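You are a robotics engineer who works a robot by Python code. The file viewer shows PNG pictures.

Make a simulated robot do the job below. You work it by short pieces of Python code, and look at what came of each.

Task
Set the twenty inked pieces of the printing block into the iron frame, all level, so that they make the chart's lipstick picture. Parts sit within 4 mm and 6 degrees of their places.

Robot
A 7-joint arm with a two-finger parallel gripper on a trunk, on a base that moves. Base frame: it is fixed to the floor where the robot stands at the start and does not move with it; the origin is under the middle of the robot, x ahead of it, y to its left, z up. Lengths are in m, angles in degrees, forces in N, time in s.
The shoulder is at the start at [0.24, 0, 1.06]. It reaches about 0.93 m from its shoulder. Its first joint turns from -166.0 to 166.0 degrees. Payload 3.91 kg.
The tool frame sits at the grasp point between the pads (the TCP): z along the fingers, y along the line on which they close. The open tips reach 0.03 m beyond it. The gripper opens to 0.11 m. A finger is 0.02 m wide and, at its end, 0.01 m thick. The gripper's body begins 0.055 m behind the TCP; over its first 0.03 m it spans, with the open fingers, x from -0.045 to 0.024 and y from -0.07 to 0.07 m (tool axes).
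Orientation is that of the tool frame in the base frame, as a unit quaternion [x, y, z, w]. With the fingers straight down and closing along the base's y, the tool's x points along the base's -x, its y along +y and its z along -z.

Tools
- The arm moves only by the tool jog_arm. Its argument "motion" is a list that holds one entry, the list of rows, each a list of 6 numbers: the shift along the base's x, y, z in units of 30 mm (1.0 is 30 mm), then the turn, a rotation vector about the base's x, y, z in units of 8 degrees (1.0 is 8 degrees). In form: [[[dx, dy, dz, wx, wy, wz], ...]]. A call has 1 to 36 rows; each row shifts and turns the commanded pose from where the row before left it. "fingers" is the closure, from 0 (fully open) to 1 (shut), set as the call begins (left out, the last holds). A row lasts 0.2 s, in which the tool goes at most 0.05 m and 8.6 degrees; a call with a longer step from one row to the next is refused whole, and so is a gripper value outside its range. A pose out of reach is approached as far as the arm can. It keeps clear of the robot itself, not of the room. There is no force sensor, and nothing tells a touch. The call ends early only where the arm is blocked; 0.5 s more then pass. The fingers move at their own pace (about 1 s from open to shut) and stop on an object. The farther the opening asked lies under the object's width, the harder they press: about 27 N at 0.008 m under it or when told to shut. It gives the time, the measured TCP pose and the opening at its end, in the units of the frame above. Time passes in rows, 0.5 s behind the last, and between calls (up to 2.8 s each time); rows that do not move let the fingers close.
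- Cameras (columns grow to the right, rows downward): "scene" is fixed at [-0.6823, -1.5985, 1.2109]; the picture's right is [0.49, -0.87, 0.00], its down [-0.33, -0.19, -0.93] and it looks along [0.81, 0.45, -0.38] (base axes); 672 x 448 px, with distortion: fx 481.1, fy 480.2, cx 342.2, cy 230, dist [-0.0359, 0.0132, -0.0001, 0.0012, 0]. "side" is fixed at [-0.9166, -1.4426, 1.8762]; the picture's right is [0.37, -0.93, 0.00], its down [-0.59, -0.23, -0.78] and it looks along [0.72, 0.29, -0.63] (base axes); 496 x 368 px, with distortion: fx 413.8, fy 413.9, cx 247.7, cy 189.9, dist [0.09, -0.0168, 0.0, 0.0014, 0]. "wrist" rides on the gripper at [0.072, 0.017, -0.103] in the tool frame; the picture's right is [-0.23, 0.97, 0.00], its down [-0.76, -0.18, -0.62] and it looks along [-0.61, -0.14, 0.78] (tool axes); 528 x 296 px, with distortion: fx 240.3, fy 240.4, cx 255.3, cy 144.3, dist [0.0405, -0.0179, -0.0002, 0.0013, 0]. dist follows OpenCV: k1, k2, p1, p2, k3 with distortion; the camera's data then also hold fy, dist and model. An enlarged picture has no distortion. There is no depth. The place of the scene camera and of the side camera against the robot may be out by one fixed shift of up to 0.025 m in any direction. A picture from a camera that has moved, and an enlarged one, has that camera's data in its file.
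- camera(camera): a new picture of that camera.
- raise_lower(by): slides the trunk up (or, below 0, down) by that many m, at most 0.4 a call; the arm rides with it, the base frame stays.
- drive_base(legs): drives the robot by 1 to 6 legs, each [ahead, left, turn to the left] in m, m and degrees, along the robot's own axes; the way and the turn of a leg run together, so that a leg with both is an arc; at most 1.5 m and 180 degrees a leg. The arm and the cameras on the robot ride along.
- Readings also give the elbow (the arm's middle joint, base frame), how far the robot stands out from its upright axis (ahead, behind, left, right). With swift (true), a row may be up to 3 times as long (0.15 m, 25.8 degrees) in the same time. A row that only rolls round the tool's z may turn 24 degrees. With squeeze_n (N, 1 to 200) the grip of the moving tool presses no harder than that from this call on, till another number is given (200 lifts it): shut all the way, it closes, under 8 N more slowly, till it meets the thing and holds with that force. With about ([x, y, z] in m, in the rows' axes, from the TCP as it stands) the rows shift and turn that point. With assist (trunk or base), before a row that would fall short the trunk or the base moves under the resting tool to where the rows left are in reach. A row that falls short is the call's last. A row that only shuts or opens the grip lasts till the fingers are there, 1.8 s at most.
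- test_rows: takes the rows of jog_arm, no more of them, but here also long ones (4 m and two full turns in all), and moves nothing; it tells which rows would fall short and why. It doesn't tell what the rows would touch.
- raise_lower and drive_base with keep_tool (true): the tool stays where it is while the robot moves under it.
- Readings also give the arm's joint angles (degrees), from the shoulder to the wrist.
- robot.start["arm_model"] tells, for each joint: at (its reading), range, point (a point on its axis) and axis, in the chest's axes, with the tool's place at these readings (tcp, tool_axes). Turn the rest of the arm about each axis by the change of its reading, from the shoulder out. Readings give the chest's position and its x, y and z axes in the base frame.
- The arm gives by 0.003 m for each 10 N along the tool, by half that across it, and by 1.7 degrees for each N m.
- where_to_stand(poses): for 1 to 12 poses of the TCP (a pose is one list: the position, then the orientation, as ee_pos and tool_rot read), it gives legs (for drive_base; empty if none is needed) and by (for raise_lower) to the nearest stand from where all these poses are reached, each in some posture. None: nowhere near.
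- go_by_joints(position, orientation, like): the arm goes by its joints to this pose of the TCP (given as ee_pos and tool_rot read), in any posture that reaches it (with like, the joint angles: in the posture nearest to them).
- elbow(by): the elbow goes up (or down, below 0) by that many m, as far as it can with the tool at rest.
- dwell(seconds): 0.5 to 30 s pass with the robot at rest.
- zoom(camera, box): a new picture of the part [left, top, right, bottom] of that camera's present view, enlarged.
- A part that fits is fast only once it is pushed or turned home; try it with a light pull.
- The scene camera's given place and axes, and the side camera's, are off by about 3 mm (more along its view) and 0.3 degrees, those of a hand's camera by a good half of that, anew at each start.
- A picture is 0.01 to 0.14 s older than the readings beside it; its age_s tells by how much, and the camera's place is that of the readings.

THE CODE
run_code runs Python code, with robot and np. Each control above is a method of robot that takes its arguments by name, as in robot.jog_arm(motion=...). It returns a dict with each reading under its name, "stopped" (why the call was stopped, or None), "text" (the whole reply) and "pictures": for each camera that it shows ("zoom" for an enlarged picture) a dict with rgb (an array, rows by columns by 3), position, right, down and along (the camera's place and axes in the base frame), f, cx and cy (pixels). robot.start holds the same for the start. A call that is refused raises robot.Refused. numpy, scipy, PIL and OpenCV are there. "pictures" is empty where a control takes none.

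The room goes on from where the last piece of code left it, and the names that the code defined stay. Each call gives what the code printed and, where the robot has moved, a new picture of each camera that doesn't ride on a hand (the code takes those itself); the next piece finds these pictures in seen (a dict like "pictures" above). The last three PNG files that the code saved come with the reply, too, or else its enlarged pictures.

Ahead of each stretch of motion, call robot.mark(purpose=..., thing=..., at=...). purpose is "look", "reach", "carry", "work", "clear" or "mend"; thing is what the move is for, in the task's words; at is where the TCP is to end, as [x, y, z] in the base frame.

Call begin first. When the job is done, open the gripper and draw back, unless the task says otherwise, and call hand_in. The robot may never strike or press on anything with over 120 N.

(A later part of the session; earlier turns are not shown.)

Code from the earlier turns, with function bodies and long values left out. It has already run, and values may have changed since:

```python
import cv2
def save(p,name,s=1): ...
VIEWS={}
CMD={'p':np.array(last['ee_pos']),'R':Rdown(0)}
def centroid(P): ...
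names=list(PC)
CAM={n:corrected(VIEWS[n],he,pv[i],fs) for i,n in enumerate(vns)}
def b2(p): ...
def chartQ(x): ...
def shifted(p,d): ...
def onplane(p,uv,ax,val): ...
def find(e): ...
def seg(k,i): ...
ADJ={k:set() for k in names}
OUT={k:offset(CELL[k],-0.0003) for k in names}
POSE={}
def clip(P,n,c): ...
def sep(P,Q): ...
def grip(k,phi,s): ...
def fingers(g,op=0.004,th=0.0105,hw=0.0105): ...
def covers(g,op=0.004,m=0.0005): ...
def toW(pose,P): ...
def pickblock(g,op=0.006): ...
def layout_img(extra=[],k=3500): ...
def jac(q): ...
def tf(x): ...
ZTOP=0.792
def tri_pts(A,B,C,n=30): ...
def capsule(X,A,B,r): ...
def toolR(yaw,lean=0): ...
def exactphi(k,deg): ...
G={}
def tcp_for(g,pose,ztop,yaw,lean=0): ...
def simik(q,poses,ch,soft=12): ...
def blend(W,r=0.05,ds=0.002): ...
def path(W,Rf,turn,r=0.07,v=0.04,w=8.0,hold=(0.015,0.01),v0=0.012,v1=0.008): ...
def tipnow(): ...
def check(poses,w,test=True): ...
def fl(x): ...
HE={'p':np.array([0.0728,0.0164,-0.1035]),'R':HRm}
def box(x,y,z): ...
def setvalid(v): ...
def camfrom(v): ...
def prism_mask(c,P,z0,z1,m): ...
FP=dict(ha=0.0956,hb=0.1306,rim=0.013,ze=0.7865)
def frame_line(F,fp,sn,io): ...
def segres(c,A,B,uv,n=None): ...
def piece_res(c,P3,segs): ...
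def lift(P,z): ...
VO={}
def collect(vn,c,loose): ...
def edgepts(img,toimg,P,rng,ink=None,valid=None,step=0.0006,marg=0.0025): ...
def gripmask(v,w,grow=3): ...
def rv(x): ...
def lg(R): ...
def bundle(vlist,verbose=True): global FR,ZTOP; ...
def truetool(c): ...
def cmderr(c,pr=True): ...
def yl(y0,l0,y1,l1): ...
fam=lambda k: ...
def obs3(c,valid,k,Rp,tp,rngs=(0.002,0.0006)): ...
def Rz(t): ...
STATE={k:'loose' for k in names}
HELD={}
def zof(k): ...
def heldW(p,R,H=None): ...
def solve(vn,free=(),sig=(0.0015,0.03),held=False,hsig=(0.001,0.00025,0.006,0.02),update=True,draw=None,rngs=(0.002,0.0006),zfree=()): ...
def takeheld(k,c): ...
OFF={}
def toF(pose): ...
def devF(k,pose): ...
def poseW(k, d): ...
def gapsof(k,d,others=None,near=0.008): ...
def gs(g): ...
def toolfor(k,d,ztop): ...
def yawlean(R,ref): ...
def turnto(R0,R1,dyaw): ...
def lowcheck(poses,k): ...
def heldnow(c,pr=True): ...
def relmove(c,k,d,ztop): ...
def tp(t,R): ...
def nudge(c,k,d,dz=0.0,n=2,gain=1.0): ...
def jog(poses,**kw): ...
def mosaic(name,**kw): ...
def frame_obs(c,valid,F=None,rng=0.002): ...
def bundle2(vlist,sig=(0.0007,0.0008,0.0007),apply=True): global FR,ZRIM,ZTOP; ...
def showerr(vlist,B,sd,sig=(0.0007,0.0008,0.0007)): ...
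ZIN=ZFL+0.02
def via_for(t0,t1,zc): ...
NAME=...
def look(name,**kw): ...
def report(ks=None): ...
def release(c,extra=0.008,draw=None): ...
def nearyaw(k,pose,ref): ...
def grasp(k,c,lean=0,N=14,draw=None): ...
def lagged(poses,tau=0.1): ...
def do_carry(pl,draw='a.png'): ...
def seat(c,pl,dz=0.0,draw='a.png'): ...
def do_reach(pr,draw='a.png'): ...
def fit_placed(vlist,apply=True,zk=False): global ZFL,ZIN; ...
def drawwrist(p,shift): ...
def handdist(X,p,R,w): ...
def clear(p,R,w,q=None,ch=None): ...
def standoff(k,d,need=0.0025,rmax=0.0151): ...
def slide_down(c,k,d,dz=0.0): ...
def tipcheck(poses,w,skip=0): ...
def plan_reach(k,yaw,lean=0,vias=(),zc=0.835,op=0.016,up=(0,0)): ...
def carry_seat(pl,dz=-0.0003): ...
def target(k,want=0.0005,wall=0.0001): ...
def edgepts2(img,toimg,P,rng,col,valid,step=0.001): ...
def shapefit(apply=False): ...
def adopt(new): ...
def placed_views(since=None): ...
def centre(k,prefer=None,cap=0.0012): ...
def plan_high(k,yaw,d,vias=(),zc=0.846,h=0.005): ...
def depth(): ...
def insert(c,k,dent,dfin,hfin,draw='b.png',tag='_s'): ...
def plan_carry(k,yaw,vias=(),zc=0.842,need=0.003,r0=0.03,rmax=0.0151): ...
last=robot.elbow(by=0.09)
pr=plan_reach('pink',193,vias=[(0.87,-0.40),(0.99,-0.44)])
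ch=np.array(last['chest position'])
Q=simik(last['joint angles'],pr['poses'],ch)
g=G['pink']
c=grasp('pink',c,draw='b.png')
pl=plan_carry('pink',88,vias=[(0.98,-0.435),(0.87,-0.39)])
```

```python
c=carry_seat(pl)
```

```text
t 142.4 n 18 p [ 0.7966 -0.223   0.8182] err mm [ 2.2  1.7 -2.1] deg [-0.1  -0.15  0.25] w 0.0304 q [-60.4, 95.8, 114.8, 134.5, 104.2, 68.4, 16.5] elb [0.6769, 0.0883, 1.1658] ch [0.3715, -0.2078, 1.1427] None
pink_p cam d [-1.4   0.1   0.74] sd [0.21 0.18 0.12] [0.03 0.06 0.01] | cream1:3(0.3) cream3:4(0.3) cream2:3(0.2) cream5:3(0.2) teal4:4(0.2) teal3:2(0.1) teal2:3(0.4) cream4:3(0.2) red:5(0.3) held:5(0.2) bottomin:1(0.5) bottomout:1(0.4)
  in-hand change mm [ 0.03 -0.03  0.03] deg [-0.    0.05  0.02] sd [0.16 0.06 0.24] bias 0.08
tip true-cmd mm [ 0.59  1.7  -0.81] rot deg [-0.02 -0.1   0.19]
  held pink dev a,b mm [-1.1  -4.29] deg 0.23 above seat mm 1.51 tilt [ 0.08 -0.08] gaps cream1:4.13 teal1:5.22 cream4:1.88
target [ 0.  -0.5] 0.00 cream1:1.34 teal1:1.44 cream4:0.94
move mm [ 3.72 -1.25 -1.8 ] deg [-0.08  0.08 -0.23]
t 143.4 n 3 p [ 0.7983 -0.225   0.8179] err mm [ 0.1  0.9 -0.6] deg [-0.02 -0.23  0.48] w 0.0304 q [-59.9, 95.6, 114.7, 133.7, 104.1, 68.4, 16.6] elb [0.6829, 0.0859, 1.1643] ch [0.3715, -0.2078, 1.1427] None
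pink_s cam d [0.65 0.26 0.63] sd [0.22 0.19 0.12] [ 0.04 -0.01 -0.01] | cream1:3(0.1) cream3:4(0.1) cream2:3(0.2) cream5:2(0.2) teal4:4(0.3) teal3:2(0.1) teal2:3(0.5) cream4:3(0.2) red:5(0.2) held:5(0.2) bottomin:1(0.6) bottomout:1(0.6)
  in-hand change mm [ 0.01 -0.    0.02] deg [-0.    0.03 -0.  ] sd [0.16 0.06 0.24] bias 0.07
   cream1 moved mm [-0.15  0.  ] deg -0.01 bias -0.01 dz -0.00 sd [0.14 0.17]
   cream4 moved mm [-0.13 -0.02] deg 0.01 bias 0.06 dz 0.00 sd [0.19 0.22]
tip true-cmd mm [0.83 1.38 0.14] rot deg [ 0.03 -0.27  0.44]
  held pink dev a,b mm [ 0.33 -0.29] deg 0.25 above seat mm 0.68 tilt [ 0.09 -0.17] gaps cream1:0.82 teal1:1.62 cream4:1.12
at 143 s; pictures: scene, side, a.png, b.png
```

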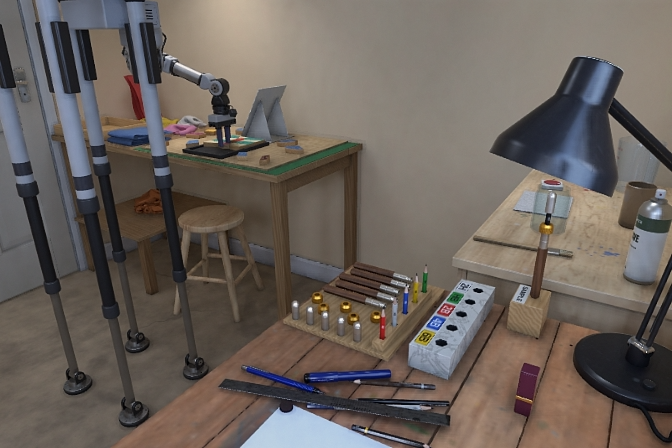

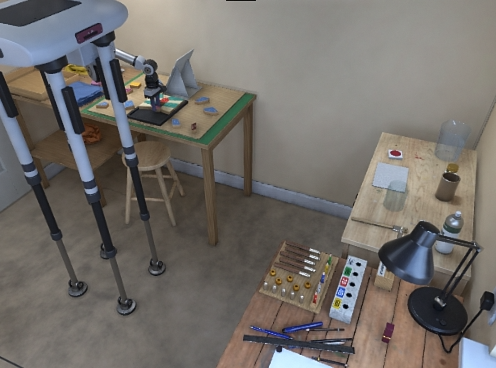

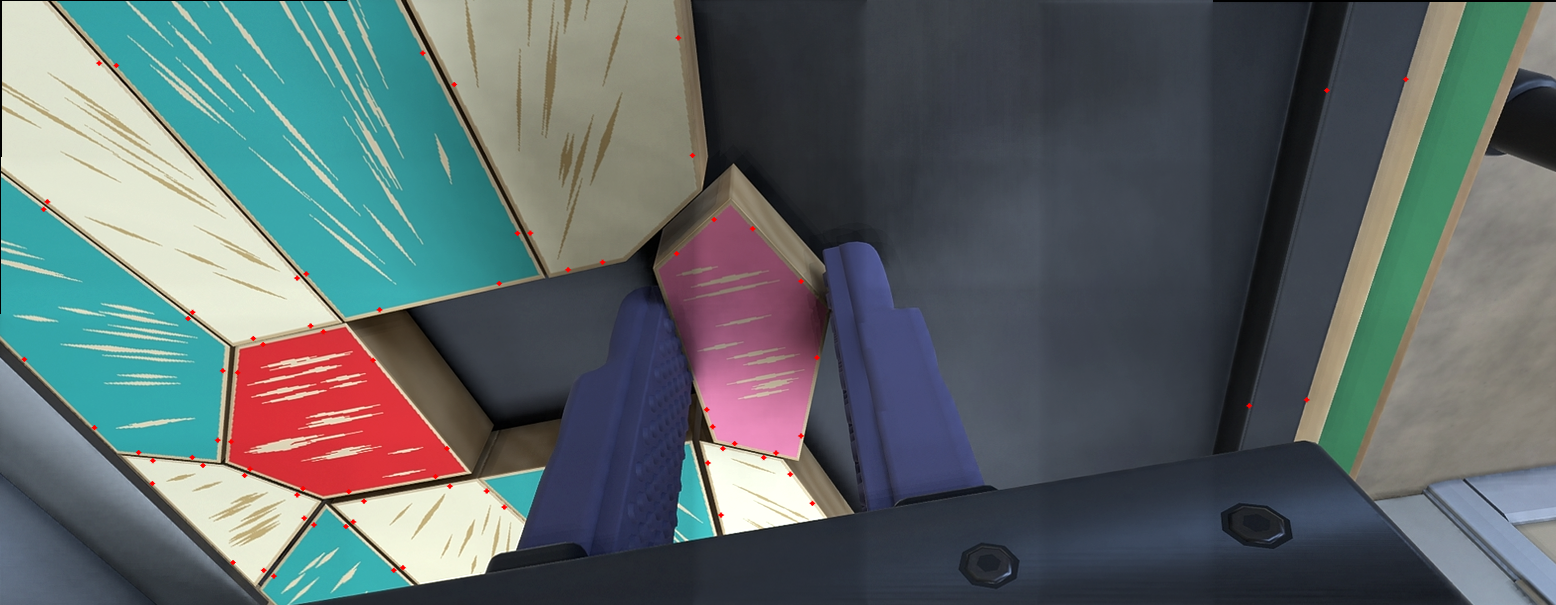

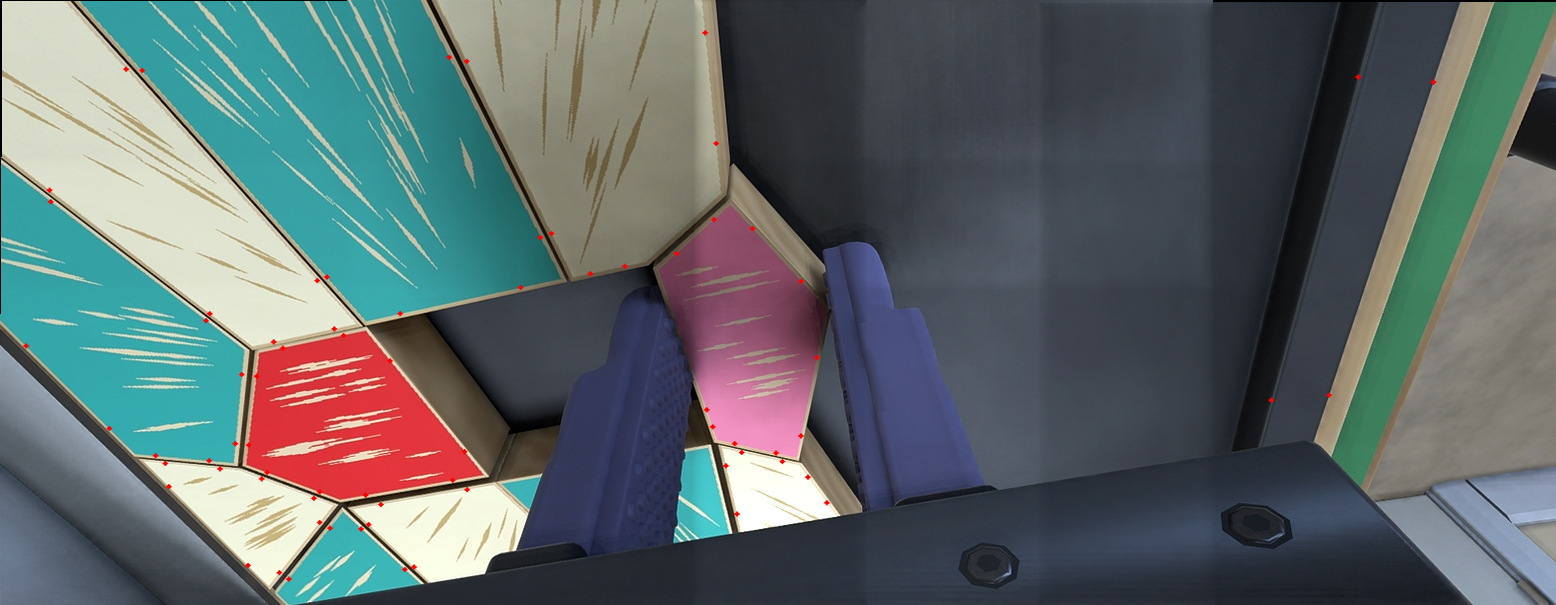

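```python
c=release(c)
def update_co(n=8,after=None):
    vs=[x for x in VO if x.split('_')[-1] in('h','h2','g','p')]
    if after: vs=vs[vs.index(after):]
    vs=vs[-n:];Es=[];As=[]
    for x in vs:
        p,R=truetool(CAM[x]);pc,Rc=VIEWS[x]['cmd'];Es.append(p+0.03*R[:,2]-pc-0.03*Rc[:,2]);As.append(lg(R@Rc.T))
    HE['co']=np.mean(Es,0);HE['cr']=np.mean(As,0)*0.6;print('co',np.round(HE['co']*1e3,2),np.round(np.degrees(HE['cr']),2))
update_co(after='cream1_h2')
def grasp(k,c,lean=0,N=14,draw=None):
    g=G[k];e,a=cmderr(c,False);yaw=nearyaw(k,POSE[k],CMD['yaw'])
    op=(last['gripper_width']-g['w'])/2;fc=min([(sep(toW(POSE[k],f),toW(POSE[j],OUT[j])),j) for f in fingers(g,op) for j in names if j!=k and STATE[j]=='loose']+[(1,'')])
    print('finger room %.1f mm to %s'%(fc[0]*1e3,fc[1]));assert fc[0]>0.0015
    tip=np.r_[toW(POSE[k],g['c']),ZTOP-g['D']]-np.r_[0.5*(e+HE['co'])[:2],0.00035+0.3*e[2]+0.4*HE['co'][2]]
    jog(path([tipnow(),tip],yl(CMD['yaw'],lean,yaw,lean),1,v=0.014,v1=0.004),quiet=True);CMD['yaw']=yaw
    jog([(CMD['p'],CMD['R'])],fingers=1.0,squeeze_n=N);print('width read %.1f, piece %.1f'%(last['gripper_width']*1e3,g['w']*1e3))
    c=look(k+'_g',free=[k],sig=(0.002,0.05),draw=draw);cmderr(c);takeheld(k,c);return c
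pr=plan_reach('yellow',100,vias=[(0.88,-0.06)])
if pr['ok']:
    c=do_reach(pr)
    c=grasp('yellow',c,draw='b.png')
    pl=plan_high('yellow',-2,centre('yellow'),vias=[(0.88,-0.06)])
```

```text
opened 0.0393 t 144.1
pink_r cam d [0.19 0.2  0.66] sd [0.19 0.18 0.12] [ 0.02  0.03 -0.05] | cream1:4(0.4) cream3:4(0.2) cream2:3(0.2) pink:5(0.3) cream5:2(0.2) teal4:4(0.2) teal3:2(0.2) teal2:3(0.4) cream4:3(0.1) red:5(0.2) bottomin:1(0.8) bottomout:1(0.5)
   pink moved mm [ 0.68 -0.34] deg -0.26 bias 0.01 dz -0.00 sd [0.11 0.14]
  pink    dev [0.64 0.41] deg -0.01 cream1:0.33 teal1:1.56 cream4:0.92
co [0.43 0.99 0.33] [ 0.05 -0.    0.04]
rows 13 clear 78 mm fing at row 4 end 166 q end [-62.  93. 109.  75.  83.  73.  68.] margins [ 90.  23.  35.  12.  63.  41. 104.] max step 9.0
every row is in reach
yaw 88 -> 100 tips clear 2.5 mm of pink
t 147.2 n 13 p [1.0166 0.0573 0.8412] err mm [-0.   1.6  1. ] deg [ 0.09 -0.07 -0.09] w 0.0594 q [-61.3, 92.9, 109.1, 74.8, 82.0, 72.4, 68.2] elb [0.673, 0.0919, 1.1499] ch [0.3714, -0.2077, 1.1427] None
yellow_h cam d [ 0.48 -0.15 -0.2 ] sd [0.35 0.32 0.38] [-0.01 -0.04 -0.  ] | yellow:4(0.4) purple:4(0.6)
   yellow moved mm [ 0.12 -0.  ] deg -0.05 bias -0.07 dz -0.00 sd [0.32 0.29]
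tip true-cmd mm [0.6  1.45 0.71] rot deg [ 0.1  -0.01  0.04]
finger room 27.2 mm to purple
t 149.3 n 1 p [1.0168 0.0558 0.8156] err mm [0.6 1.3 0.6] deg [ 0.09 -0.07 -0.04] w 0.0428 q [-60.6, 90.8, 110.5, 73.7, 83.3, 70.7, 68.1] elb [0.6744, 0.0882, 1.1363] ch [0.3714, -0.2078, 1.1427] None
width read 42.8, piece 43.5
yellow_g cam d [ 0.02 -0.49 -0.07] sd [0.33 0.34 0.34] [-0.02 -0.01  0.01] | yellow:4(0.3) purple:4(0.2)
   yellow moved mm [0.36 0.3 ] deg 0.10 bias -0.05 dz -0.00 sd [0.32 0.3 ]
tip true-cmd mm [0.86 1.05 0.7 ] rot deg [ 0.13 -0.07  0.06]
grip depth mm 4.50 grip centre off mm [-0.46 -0.09  0.  ]
yellow entry [0.   0.05] -0.01 cream1:0.96 cream2:1.07 pink:0.24 cream5:1.15 teal1:0.97 teal2:1.03 cream4:1.51 red:0.36
rows 16 clear 74 mm fing at row 9 end 95 q end [-58.  97. 109. 127.  96.  70. 114.] margins [90. 24. 38. 19. 68. 41. 58.] max step 7.0
every row is in reach
held piece clear 4.7 mm of cream1
held piece clear 4.7 mm of cream1
at 149 s; pictures: scene, side, a.png, b.png
```

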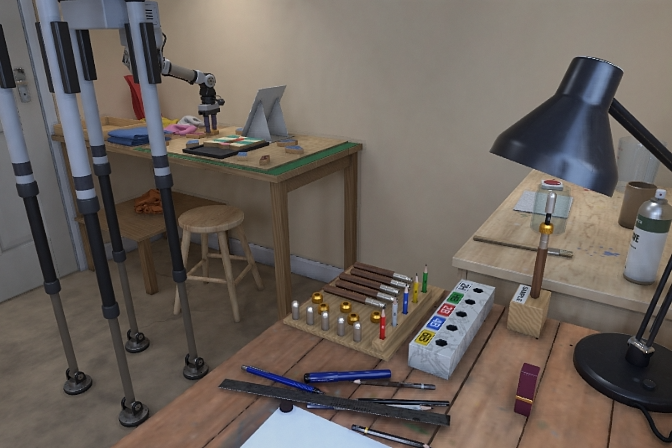

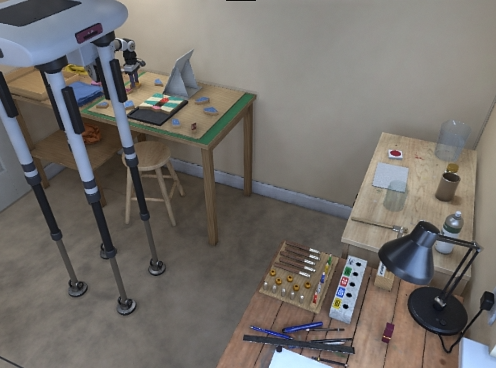

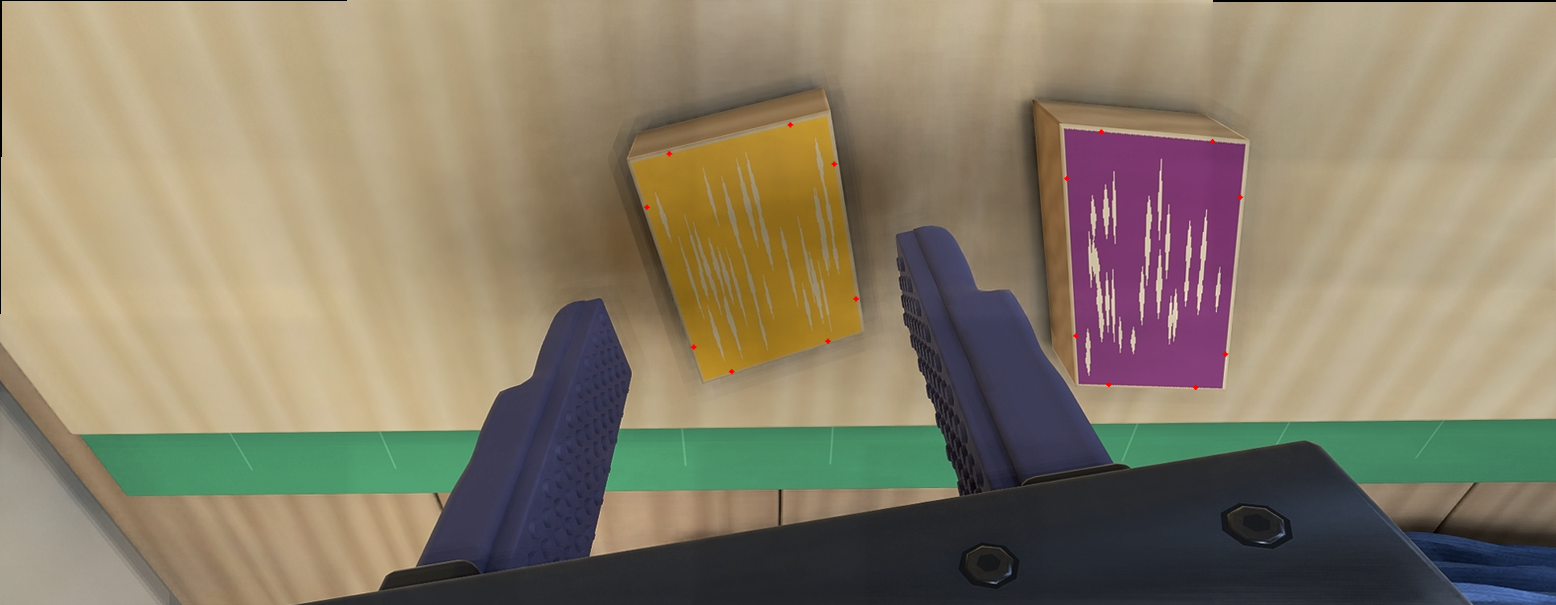

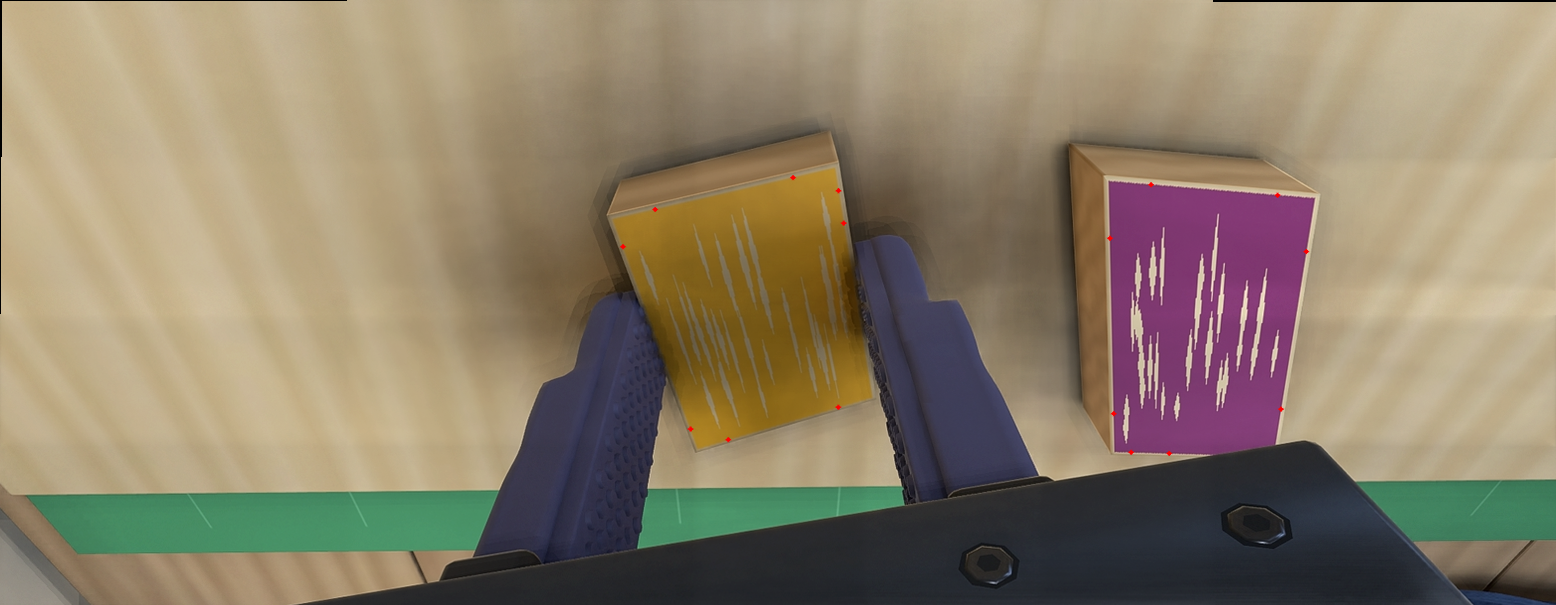

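```python
print({k:(v if not hasattr(v,'shape') else v.shape) for k,v in pl.items() if not isinstance(v,list)})
print(CMD, HELD)
print(centre('yellow'), depth())
report()
```

```text
{'k': 'yellow', 'd': (3,), 'y1': (), 'low': False, 'ok': ()}
{'p': array([1.0162, 0.0545, 0.815 ]), 'R': array([[ 0.1739, -0.9848,  0.    ],
       [-0.9848, -0.1739,  0.    ],
       [ 0.    ,  0.    , -1.    ]]), 'yaw': np.float64(100.0130883520356), 'lean': 12} {'k': 'yellow', 'R': array([[-0.0011, -1.    , -0.0021],
       [-1.    ,  0.0011, -0.0017],
       [ 0.0017,  0.0021, -1.    ]]), 't': array([0.0261, 0.    , 0.0254])}
[ 0.      0.     -0.0002] 0.004495845669586263
  cream1  dev [0.38 0.37] deg 0.06 R:0.49 pink:0.33 teal2:0.69
  cream3  dev [0.4  0.57] deg -0.15 T:0.47 cream5:1.87 teal4:0.59 teal3:1.00 red:1.27
  cream2  dev [0.14 0.77] deg 0.13 R:0.74 teal4:0.44 teal2:0.70 red:0.05
  pink    dev [0.64 0.41] deg -0.01 cream1:0.33 teal1:1.56 cream4:0.92
  cream5  dev [-0.65 -0.33] deg 0.05 L:0.23 cream3:1.87 teal1:0.16 teal3:1.07 red:1.85
  teal1   dev [-0.44  0.1 ] deg 0.18 L:0.43 pink:1.56 cream5:0.16 cream4:1.62 red:1.86
  teal4   dev [0.53 0.78] deg 0.07 R:0.37 T:0.26 cream3:0.59 cream2:0.44 red:1.04
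  teal3   dev [0.04 0.31] deg -0.00 L:0.94 T:0.80 cream3:1.00 cream5:1.07 red:1.70
  teal2   dev [0.52 0.61] deg 0.28 R:0.27 cream1:0.69 cream2:0.70 red:0.53
  cream4  dev [-0.44 -0.98] deg 0.22 L:0.39 pink:0.92 teal1:1.62
  red     dev [ 0.67 -0.06] deg -0.15 cream3:1.27 cream2:0.05 cream5:1.85 teal1:1.86 teal4:1.04 teal3:1.70 teal2:0.53
at 149 s; pictures: none, as the robot has not moved
```

```python
c=do_carry(pl)
```

```text
t 152.8 n 16 p [ 0.8438 -0.2212  0.8457] err mm [ 0.6  1.  -0.8] deg [ 0.15 -0.    0.21] w 0.0424 q [-58.2, 97.8, 109.8, 127.2, 95.9, 69.3, 113.4] elb [0.6869, 0.082, 1.1805] ch [0.3715, -0.2078, 1.1427] None
yellow_p cam d [-0.26  0.27  0.31] sd [0.19 0.18 0.14] [-0.02 -0.03  0.01] | cream1:4(0.6) cream3:1(0.1) pink:5(0.4) cream5:3(0.1) teal1:3(0.2) teal4:2(0.1) teal3:2(0.1) bL2:2(0.3) teal2:2(0.3) cream4:2(0.2) red:3(0.2) held:4(0.2) rightin:1(0.6) rightout:1(0.4) leftout:1(0.2)
  in-hand change mm [ 0.01  0.02 -0.02] deg [-0.08  0.03 -0.02] sd [0.07 0.15 0.24] bias -0.05
tip true-cmd mm [ 0.24  1.   -0.24] rot deg [ 0.05 -0.06  0.31]
  held yellow dev a,b mm [ 0.03 -0.12] deg 0.23 above seat mm 24.41 tilt [0.03 0.02] gaps cream1:0.87 cream2:1.12 pink:-0.12 cream5:1.01 teal1:0.96 teal2:1.13 cream4:1.37 red:0.40
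at 153 s; pictures: scene, side, a.png
```

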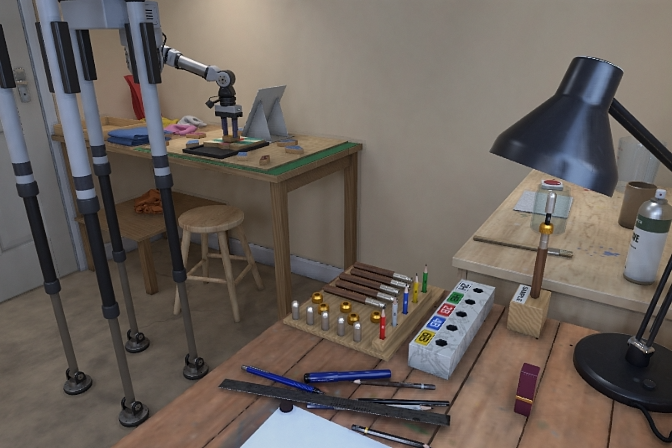

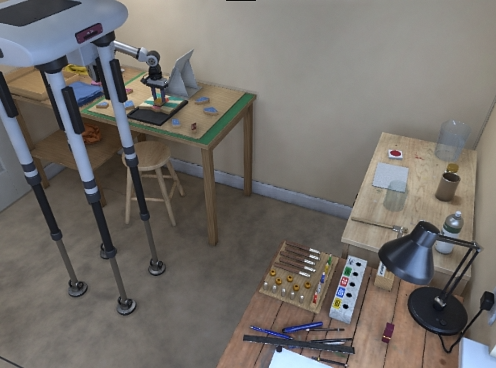

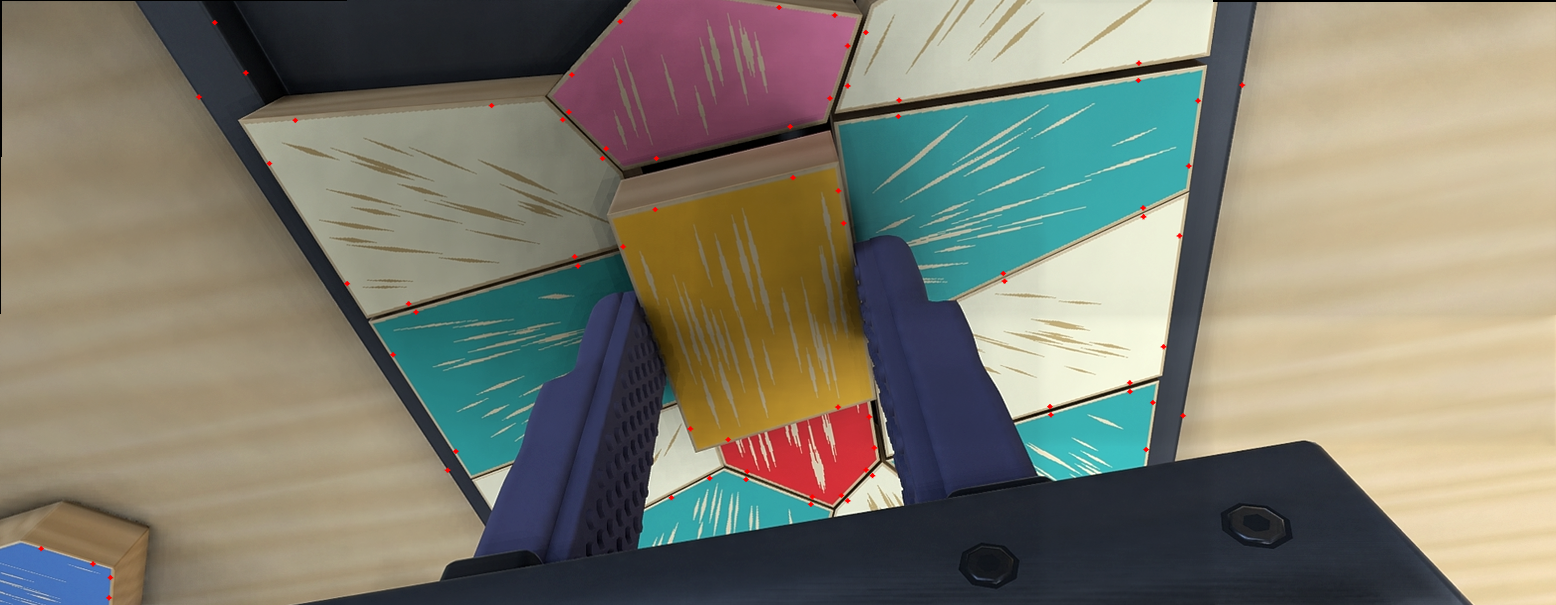

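```python
dc=centre('yellow');print(dc*[1e3,1e3,57.3],gs(gapsof('yellow',dc)))
def enter(c,k,dent,h1=0.0155,draw='b.png'):
    d,h,tl=heldnow(c,False);ta,Ra=relmove(c,k,dent,ZIN+h);t0=tipnow();print('side move mm',np.round((ta-t0)*1e3,2),'down %.1f'%((h-h1)*1e3))
    hs=[x for x in [h-0.0015,0.0205,0.018] if x<h-0.0005 and x>h1]+[h1]
    jog([tp(ta+[0,0,x-h],Ra) for x in hs]);CMD['yaw']=yawlean(CMD['R'],CMD['yaw'])
    c=look(k+'_e',held=True,hsig=(0.001,0.0005,0.012,0.02),free=[j for j in ADJ[k] if STATE[j]=='placed'],sig=(0.0005,0.008),draw=draw);cmderr(c);heldnow(c);return c
dent=dc+np.array([0,-0.0001,0])
c=enter(c,'yellow',dent)
```

```text
[ 0.0453  0.0878 -0.0284] cream1:0.96 cream2:1.04 pink:0.18 cream5:1.14 teal1:0.94 teal2:0.98 cream4:1.55 red:0.31
side move mm [ 0.11 -0.02 -0.  ] down 8.9
t 154.1 n 4 p [ 0.8428 -0.2216  0.8383] err mm [-0.5  0.6  0.7] deg [-0.05 -0.09  0.13] w 0.0424 q [-57.9, 97.2, 110.9, 126.8, 97.0, 68.8, 113.7] elb [0.6905, 0.0784, 1.1772] ch [0.3714, -0.2078, 1.1427] None
yellow_e cam d [ 0.47  0.63 -0.33] sd [0.21 0.19 0.14] [ 0.03 -0.04 -0.01] | cream1:4(0.6) cream2:2(0.1) pink:4(0.1) cream5:3(0.1) teal1:3(0.2) teal3:2(0.1) bL2:1(0.2) teal2:2(0.1) cream4:2(0.1) red:4(0.1) held:4(0.2) rightin:1(0.6) rightout:1(0.4) leftout:1(0.4)
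  in-hand change mm [ 0.01  0.02 -0.05] deg [-0.05  0.06  0.01] sd [0.09 0.24 0.43] bias -0.03
   cream1 moved mm [-0.04 -0.01] deg 0.02 bias 0.02 dz 0.00 sd [0.16 0.12]
   pink moved mm [-0.16 -0.01] deg -0.10 bias -0.02 dz -0.00 sd [0.15 0.11]
   teal1 moved mm [-0.09 -0.06] deg -0.01 bias -0.02 dz -0.00 sd [0.14 0.17]
   teal2 moved mm [-0.14  0.13] deg -0.04 bias 0.00 dz -0.00 sd [0.21 0.2 ]
   red moved mm [-0.03  0.01] deg 0.02 bias -0.02 dz -0.00 sd [0.18 0.11]
tip true-cmd mm [0.45 1.2  0.27] rot deg [ 0.07 -0.15  0.12]
  held yellow dev a,b mm [-0.14  0.2 ] deg -0.21 above seat mm 15.96 tilt [ 0.09 -0.04] gaps cream1:1.20 cream2:0.98 pink:0.43 cream5:1.00 teal1:0.61 teal2:0.96 cream4:1.72 red:0.18
at 154 s; pictures: scene, side, b.png
```

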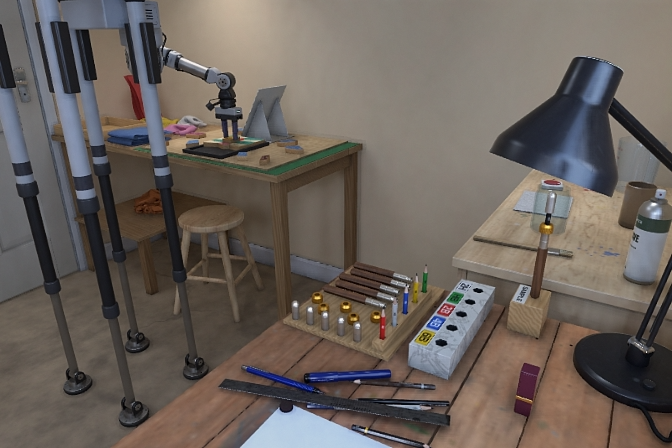

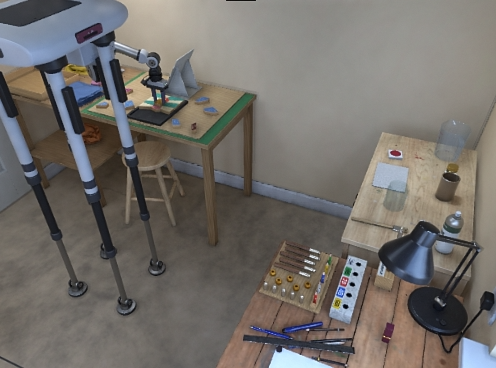

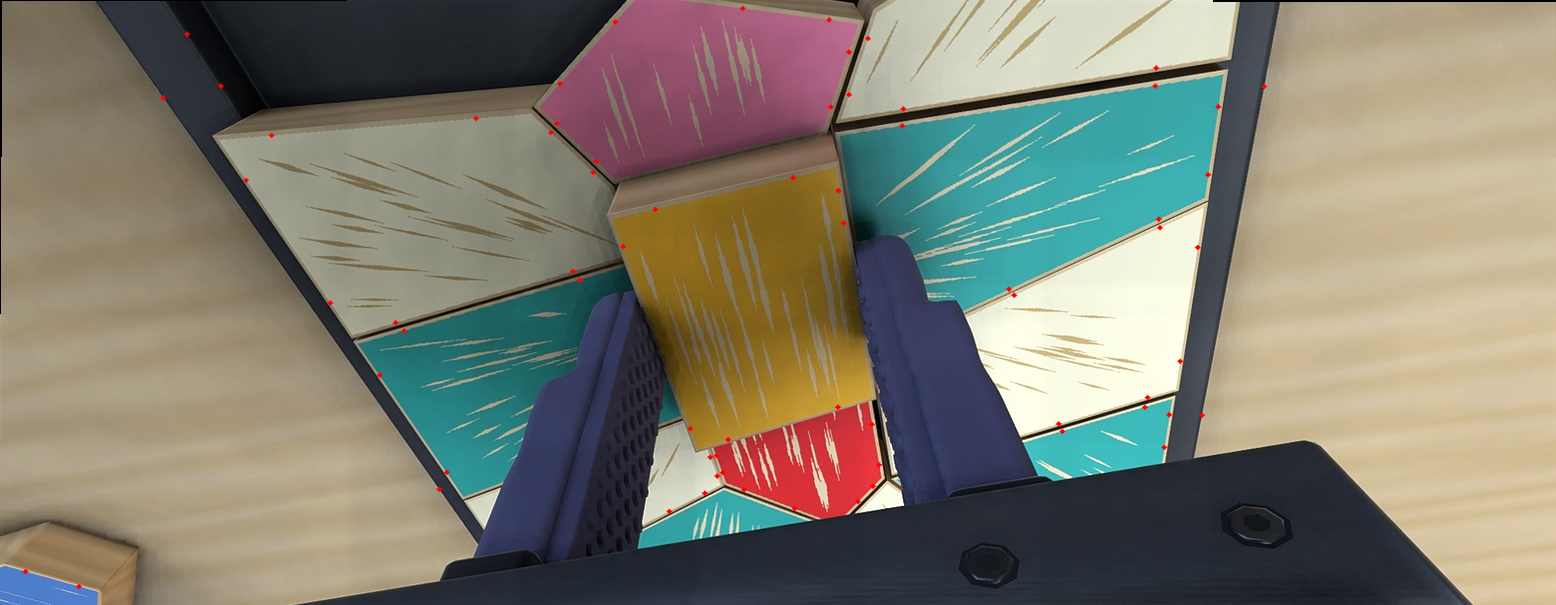

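```python
def lower(c,k,dfin,hfin,draw='b.png',tag='_s',gain=1.0):
    d,h,tl=heldnow(c,False);tb,Rb=relmove(c,k,dfin,ZIN+hfin);t0=tipnow();R0=CMD['R'].copy();print('move mm',np.round((tb-t0)*1e3,2))
    tb[:2]=t0[:2]+(tb-t0)[:2]*gain
    n=max(2,int(np.ceil((h-hfin)/0.0045)));P=[]
    for i in range(1,n+1):
        a=i/n;P.append(tp(np.r_[t0[:2]+(tb-t0)[:2]*a,t0[2]+(tb-t0)[2]*(1-(1-a)**1.3)],rv(lg(Rb@R0.T)*a*gain)@R0))
    jog(P);CMD['yaw']=yawlean(CMD['R'],CMD['yaw'])
    c=look(k+tag,held=True,hsig=(0.001,0.0005,0.012,0.02),free=[j for j in ADJ[k] if STATE[j]=='placed'],sig=(0.0005,0.008),draw=draw);cmderr(c);heldnow(c);return c
c=lower(c,'yellow',centre('yellow'),depth()+0.0008,gain=0.7)
```

```text
move mm [ -0.12  -0.18 -10.74]
t 155.0 n 3 p [ 0.8428 -0.2217  0.8272] err mm [-0.4  0.6  0.4] deg [ 0.01 -0.   -0.04] w 0.0424 q [-57.5, 96.3, 112.2, 126.2, 98.4, 68.2, 113.5] elb [0.6907, 0.0751, 1.1687] ch [0.3715, -0.2078, 1.1427] None
yellow_s cam d [ 0.68  0.29 -0.04] sd [0.21 0.21 0.12] [ 0.05 -0.06  0.01] | cream1:4(0.7) cream2:2(0.2) pink:4(0.1) cream5:3(0.1) teal1:4(0.4) teal2:2(0.2) cream4:3(0.2) red:2(0.1) held:4(0.2) rightin:1(0.5) rightout:1(0.5) leftout:1(0.0)
  in-hand change mm [ 0.    0.02 -0.04] deg [-0.01  0.04  0.01] sd [0.09 0.24 0.43] bias -0.02
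   cream1 moved mm [-0.11  0.03] deg -0.04 bias 0.03 dz 0.00 sd [0.17 0.12]
   pink moved mm [-0.05  0.06] deg -0.06 bias -0.01 dz -0.00 sd [0.15 0.11]
   teal1 moved mm [-0.03  0.08] deg -0.05 bias -0.06 dz -0.00 sd [0.15 0.11]
   teal2 moved mm [-0.11  0.01] deg -0.06 bias 0.01 dz -0.00 sd [0.21 0.2 ]
   red moved mm [-0.   -0.02] deg -0.01 bias -0.02 dz -0.00 sd [0.5  0.12]
tip true-cmd mm [0.76 1.09 0.54] rot deg [ 0.09 -0.14  0.  ]
  held yellow dev a,b mm [0.08 0.46] deg -0.26 above seat mm 5.46 tilt [0.08 0.  ] gaps cream1:0.98 cream2:0.78 pink:0.75 cream5:1.24 teal1:0.90 teal2:0.72 cream4:1.99 red:-0.06
at 155 s; pictures: scene, side, b.png
```

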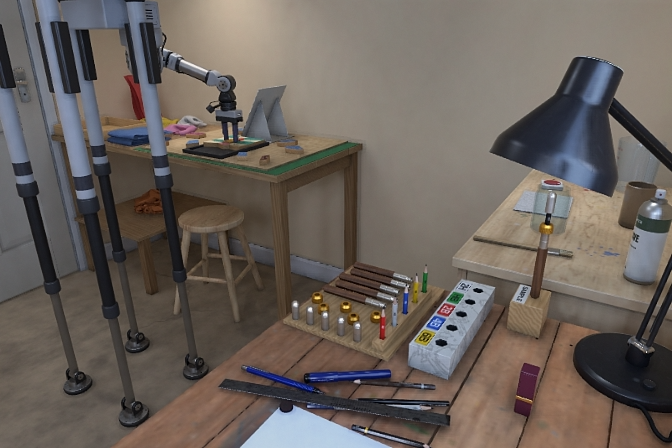

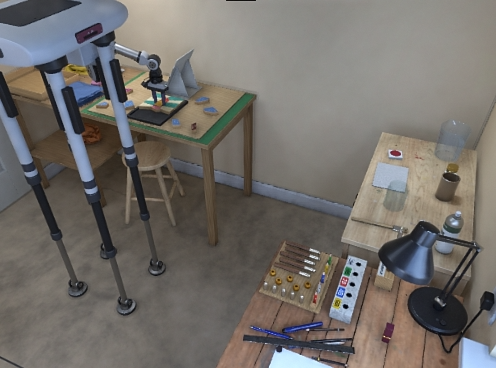

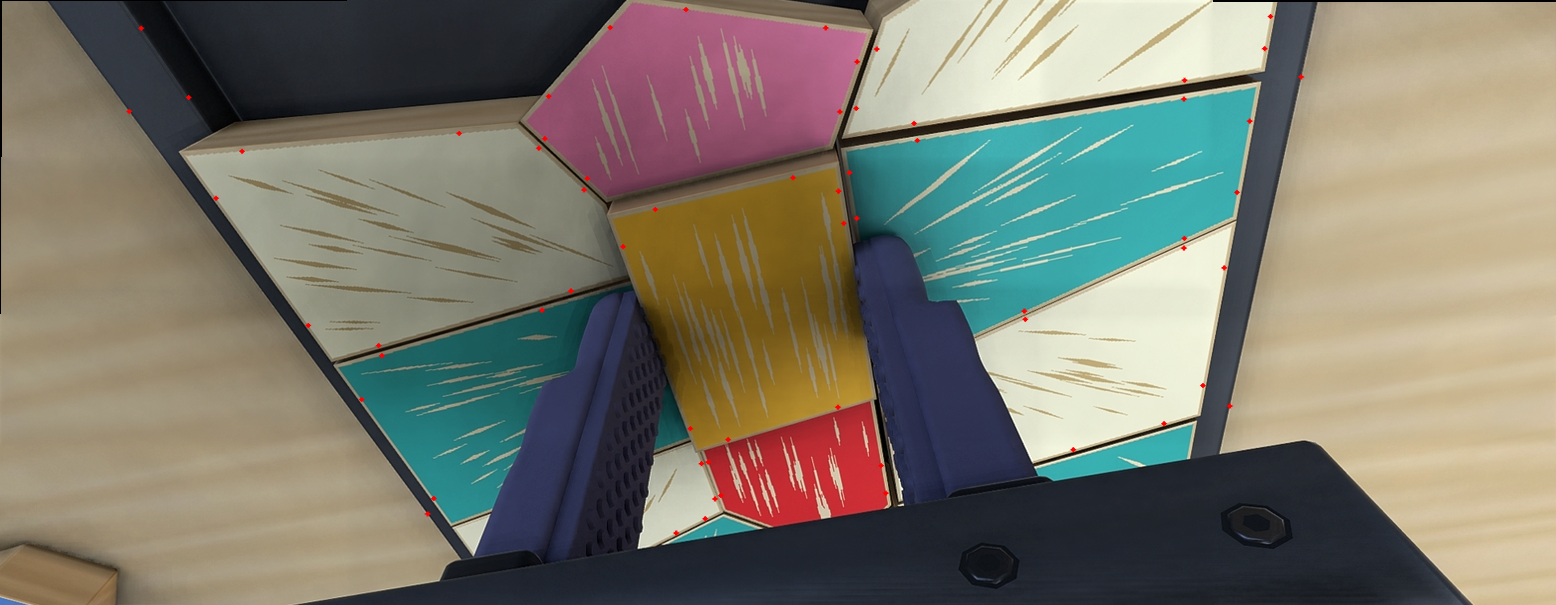

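```python
c=release(c)
c=solve('yellow_r',free=['yellow'],zfree=['yellow'],update=False,draw='a.png')
z=robot.zoom(camera='scene',box=[185,105,275,165]);save(z['pictures']['zoom']['rgb'],'b.png')
```

```text
opened 0.0517 t 155.8
yellow_r cam d [ 0.69  0.33 -0.02] sd [0.18 0.19 0.12] [ 0.05 -0.06 -0.01] | yellow:4(0.3) cream1:5(0.7) cream2:3(0.2) pink:5(0.4) cream5:3(0.1) teal1:4(0.6) teal2:4(0.5) cream4:3(0.1) red:4(0.2) rightin:1(0.5) rightout:1(0.5) leftout:1(0.2)
   yellow moved mm [-0.27  0.14] deg -0.04 bias -0.12 dz -0.00 sd [0.12 0.1 ]
  yellow  dev [-0.05  0.18] deg -0.30 cream1:1.08 cream2:0.96 pink:0.46 cream5:1.17 teal1:0.75 teal2:0.84 cream4:1.75 red:0.13
yellow_r cam d [ 0.7   0.33 -0.02] sd [0.18 0.19 0.12] [ 0.05 -0.05 -0.01] | yellow:4(0.3) cream1:5(0.7) cream2:3(0.2) pink:5(0.3) cream5:3(0.1) teal1:4(0.5) teal2:4(0.5) cream4:3(0.1) red:3(0.0) rightin:1(0.5) rightout:1(0.5) leftout:1(0.1)
   yellow moved mm [ 0.28 -0.08] deg 0.01 bias -0.03 dz -0.57 sd [0.41 0.15]
at 156 s; pictures: scene, side, a.png, b.png
```

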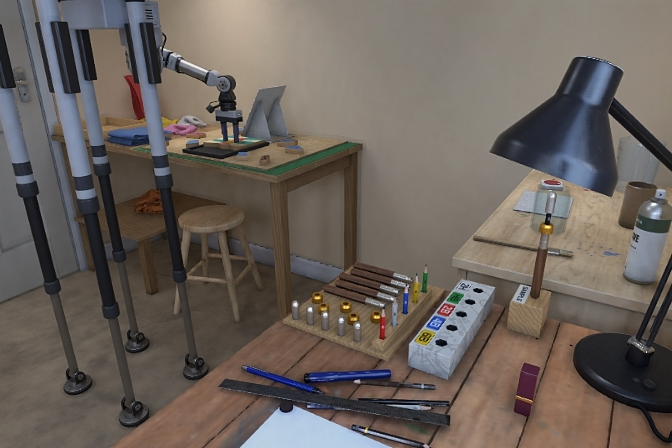

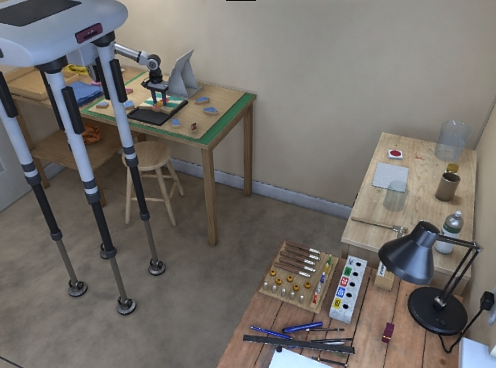

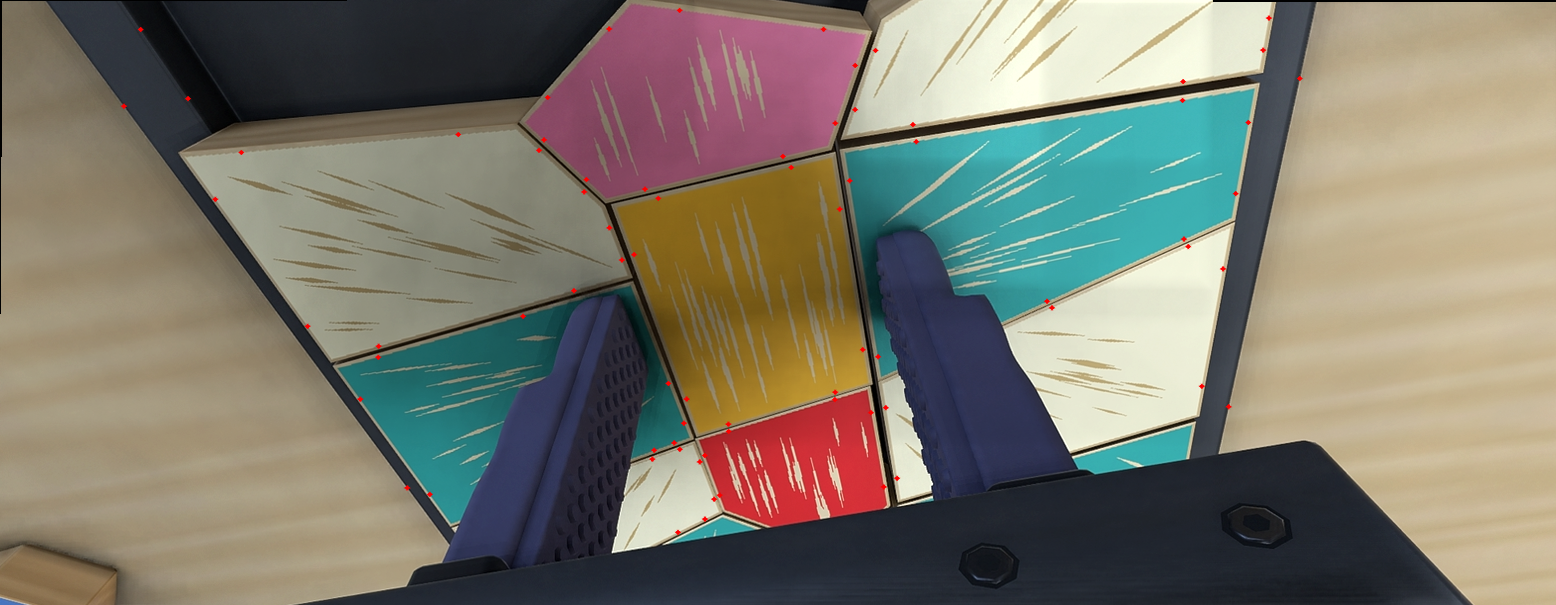

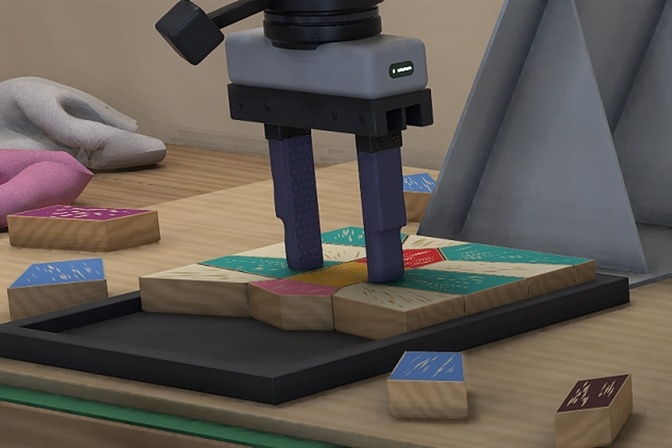

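```python
def planpic(name='a.png',S=3800):
    W_,H_=int(0.23*S),int(0.30*S);im=np.full((H_,W_,3),255,np.uint8)
    px=lambda P:(np.c_[(np.asarray(P)[:,0]+0.115)*S,(0.15-np.asarray(P)[:,1])*S]*16).astype(np.int32)
    cv2.polylines(im,[px([[-FP['ha'],-FP['hb']],[FP['ha'],-FP['hb']],[FP['ha'],FP['hb']],[-FP['ha'],FP['hb']]])],True,(0,0,0),1,cv2.LINE_AA,4)
    for k in names:
        pose=toF(POSE[k]) if STATE[k]=='placed' else toF(poseW(k,np.r_[OFF[k],0]));P=toW(pose,OUT[k])
        if STATE[k]=='placed': cv2.fillPoly(im,[px(P)],(200,220,200),cv2.LINE_AA,4)
        cv2.polylines(im,[px(P)],True,(0,0,255) if STATE[k]!='placed' else (80,80,80),1,cv2.LINE_AA,4)
        cv2.putText(im,k,tuple((px([centroid(P)])[0]//16-[25,0]).tolist()),0,0.6,(0,0,0),1,cv2.LINE_AA)
    for k in names:
        if STATE[k]!='placed' and k in G:
            pose=toF(poseW(k,np.r_[OFF[k],0]))
            for f in fingers(G[k],0.0): cv2.polylines(im,[px(toW(pose,f))],True,(255,0,0),1,cv2.LINE_AA,4)
    save(im,name)
planpic()
for k in names:
    if STATE[k]!='placed': print(k,NAME[k],np.round(POSE[k],3),{a:np.round(b,4) for a,b in G[k].items() if a in('w','D','c')},OFF[k])
update_co()
pr=plan_reach('bL1',113)
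```

```text
purple the purple piece of the lipstick's case [0.921 0.128 0.263] {'w': np.float64(0.0376), 'c': array([-0.0128, -0.0617]), 'D': np.float64(0.0045)} [-0.0003 -0.0001]
bB1 the wide blue piece of the bottom row [1.028 0.039 0.864] {'w': np.float64(0.0381), 'c': array([-0.0171, -0.1129]), 'D': np.float64(0.008)} [-0.0003 -0.0007]
bR1 the upper right blue piece [ 0.867 -0.03  -2.179] {'w': np.float64(0.0623), 'c': array([ 0.0637, -0.0467]), 'D': np.float64(0.008)} [ 0.0009 -0.    ]
bR2 the blue piece of the bottom right corner [ 0.917 -0.318  0.118] {'w': np.float64(0.0499), 'c': array([ 0.0859, -0.1069]), 'D': np.float64(0.008)} [ 0.0009 -0.0007]
bL2 the blue piece of the bottom left corner [ 0.919 -0.618 -2.37 ] {'w': np.float64(0.0626), 'c': array([-0.0636, -0.0856]), 'D': np.float64(0.008)} [-0.0009 -0.0007]
bL1 the upper left blue piece [ 0.673 -0.462 -2.742] {'w': np.float64(0.0626), 'c': array([-0.0635, -0.0535]), 'D': np.float64(0.008)} [-0.0009 -0.    ]
maroon the dark piece of the lipstick's case [ 0.663 -0.548  2.065] {'w': np.float64(0.0254), 'c': array([ 0.0192, -0.0616]), 'D': np.float64(0.0045)} [ 0.0003 -0.0001]
bB2 the small blue piece of the bottom row [ 0.722 -0.045  2.775] {'w': np.float64(0.0413), 'c': array([ 0.0334, -0.109 ]), 'D': np.float64(0.008)} [ 0.0002 -0.0007]
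co [0.49 1.05 0.25] [ 0.07 -0.    0.06]
rows 17 clear 95 mm body at row 0 end 198 q end [-33.  85. 107. 140. 107.  83. -41.] margins [106.  25.  37.   6.  57.  32.  58.] max step 11.0
every row is in reach
yaw -3 -> 113 tips clear 3.1 mm of teal1
at 156 s; pictures: scene, side, a.png
```

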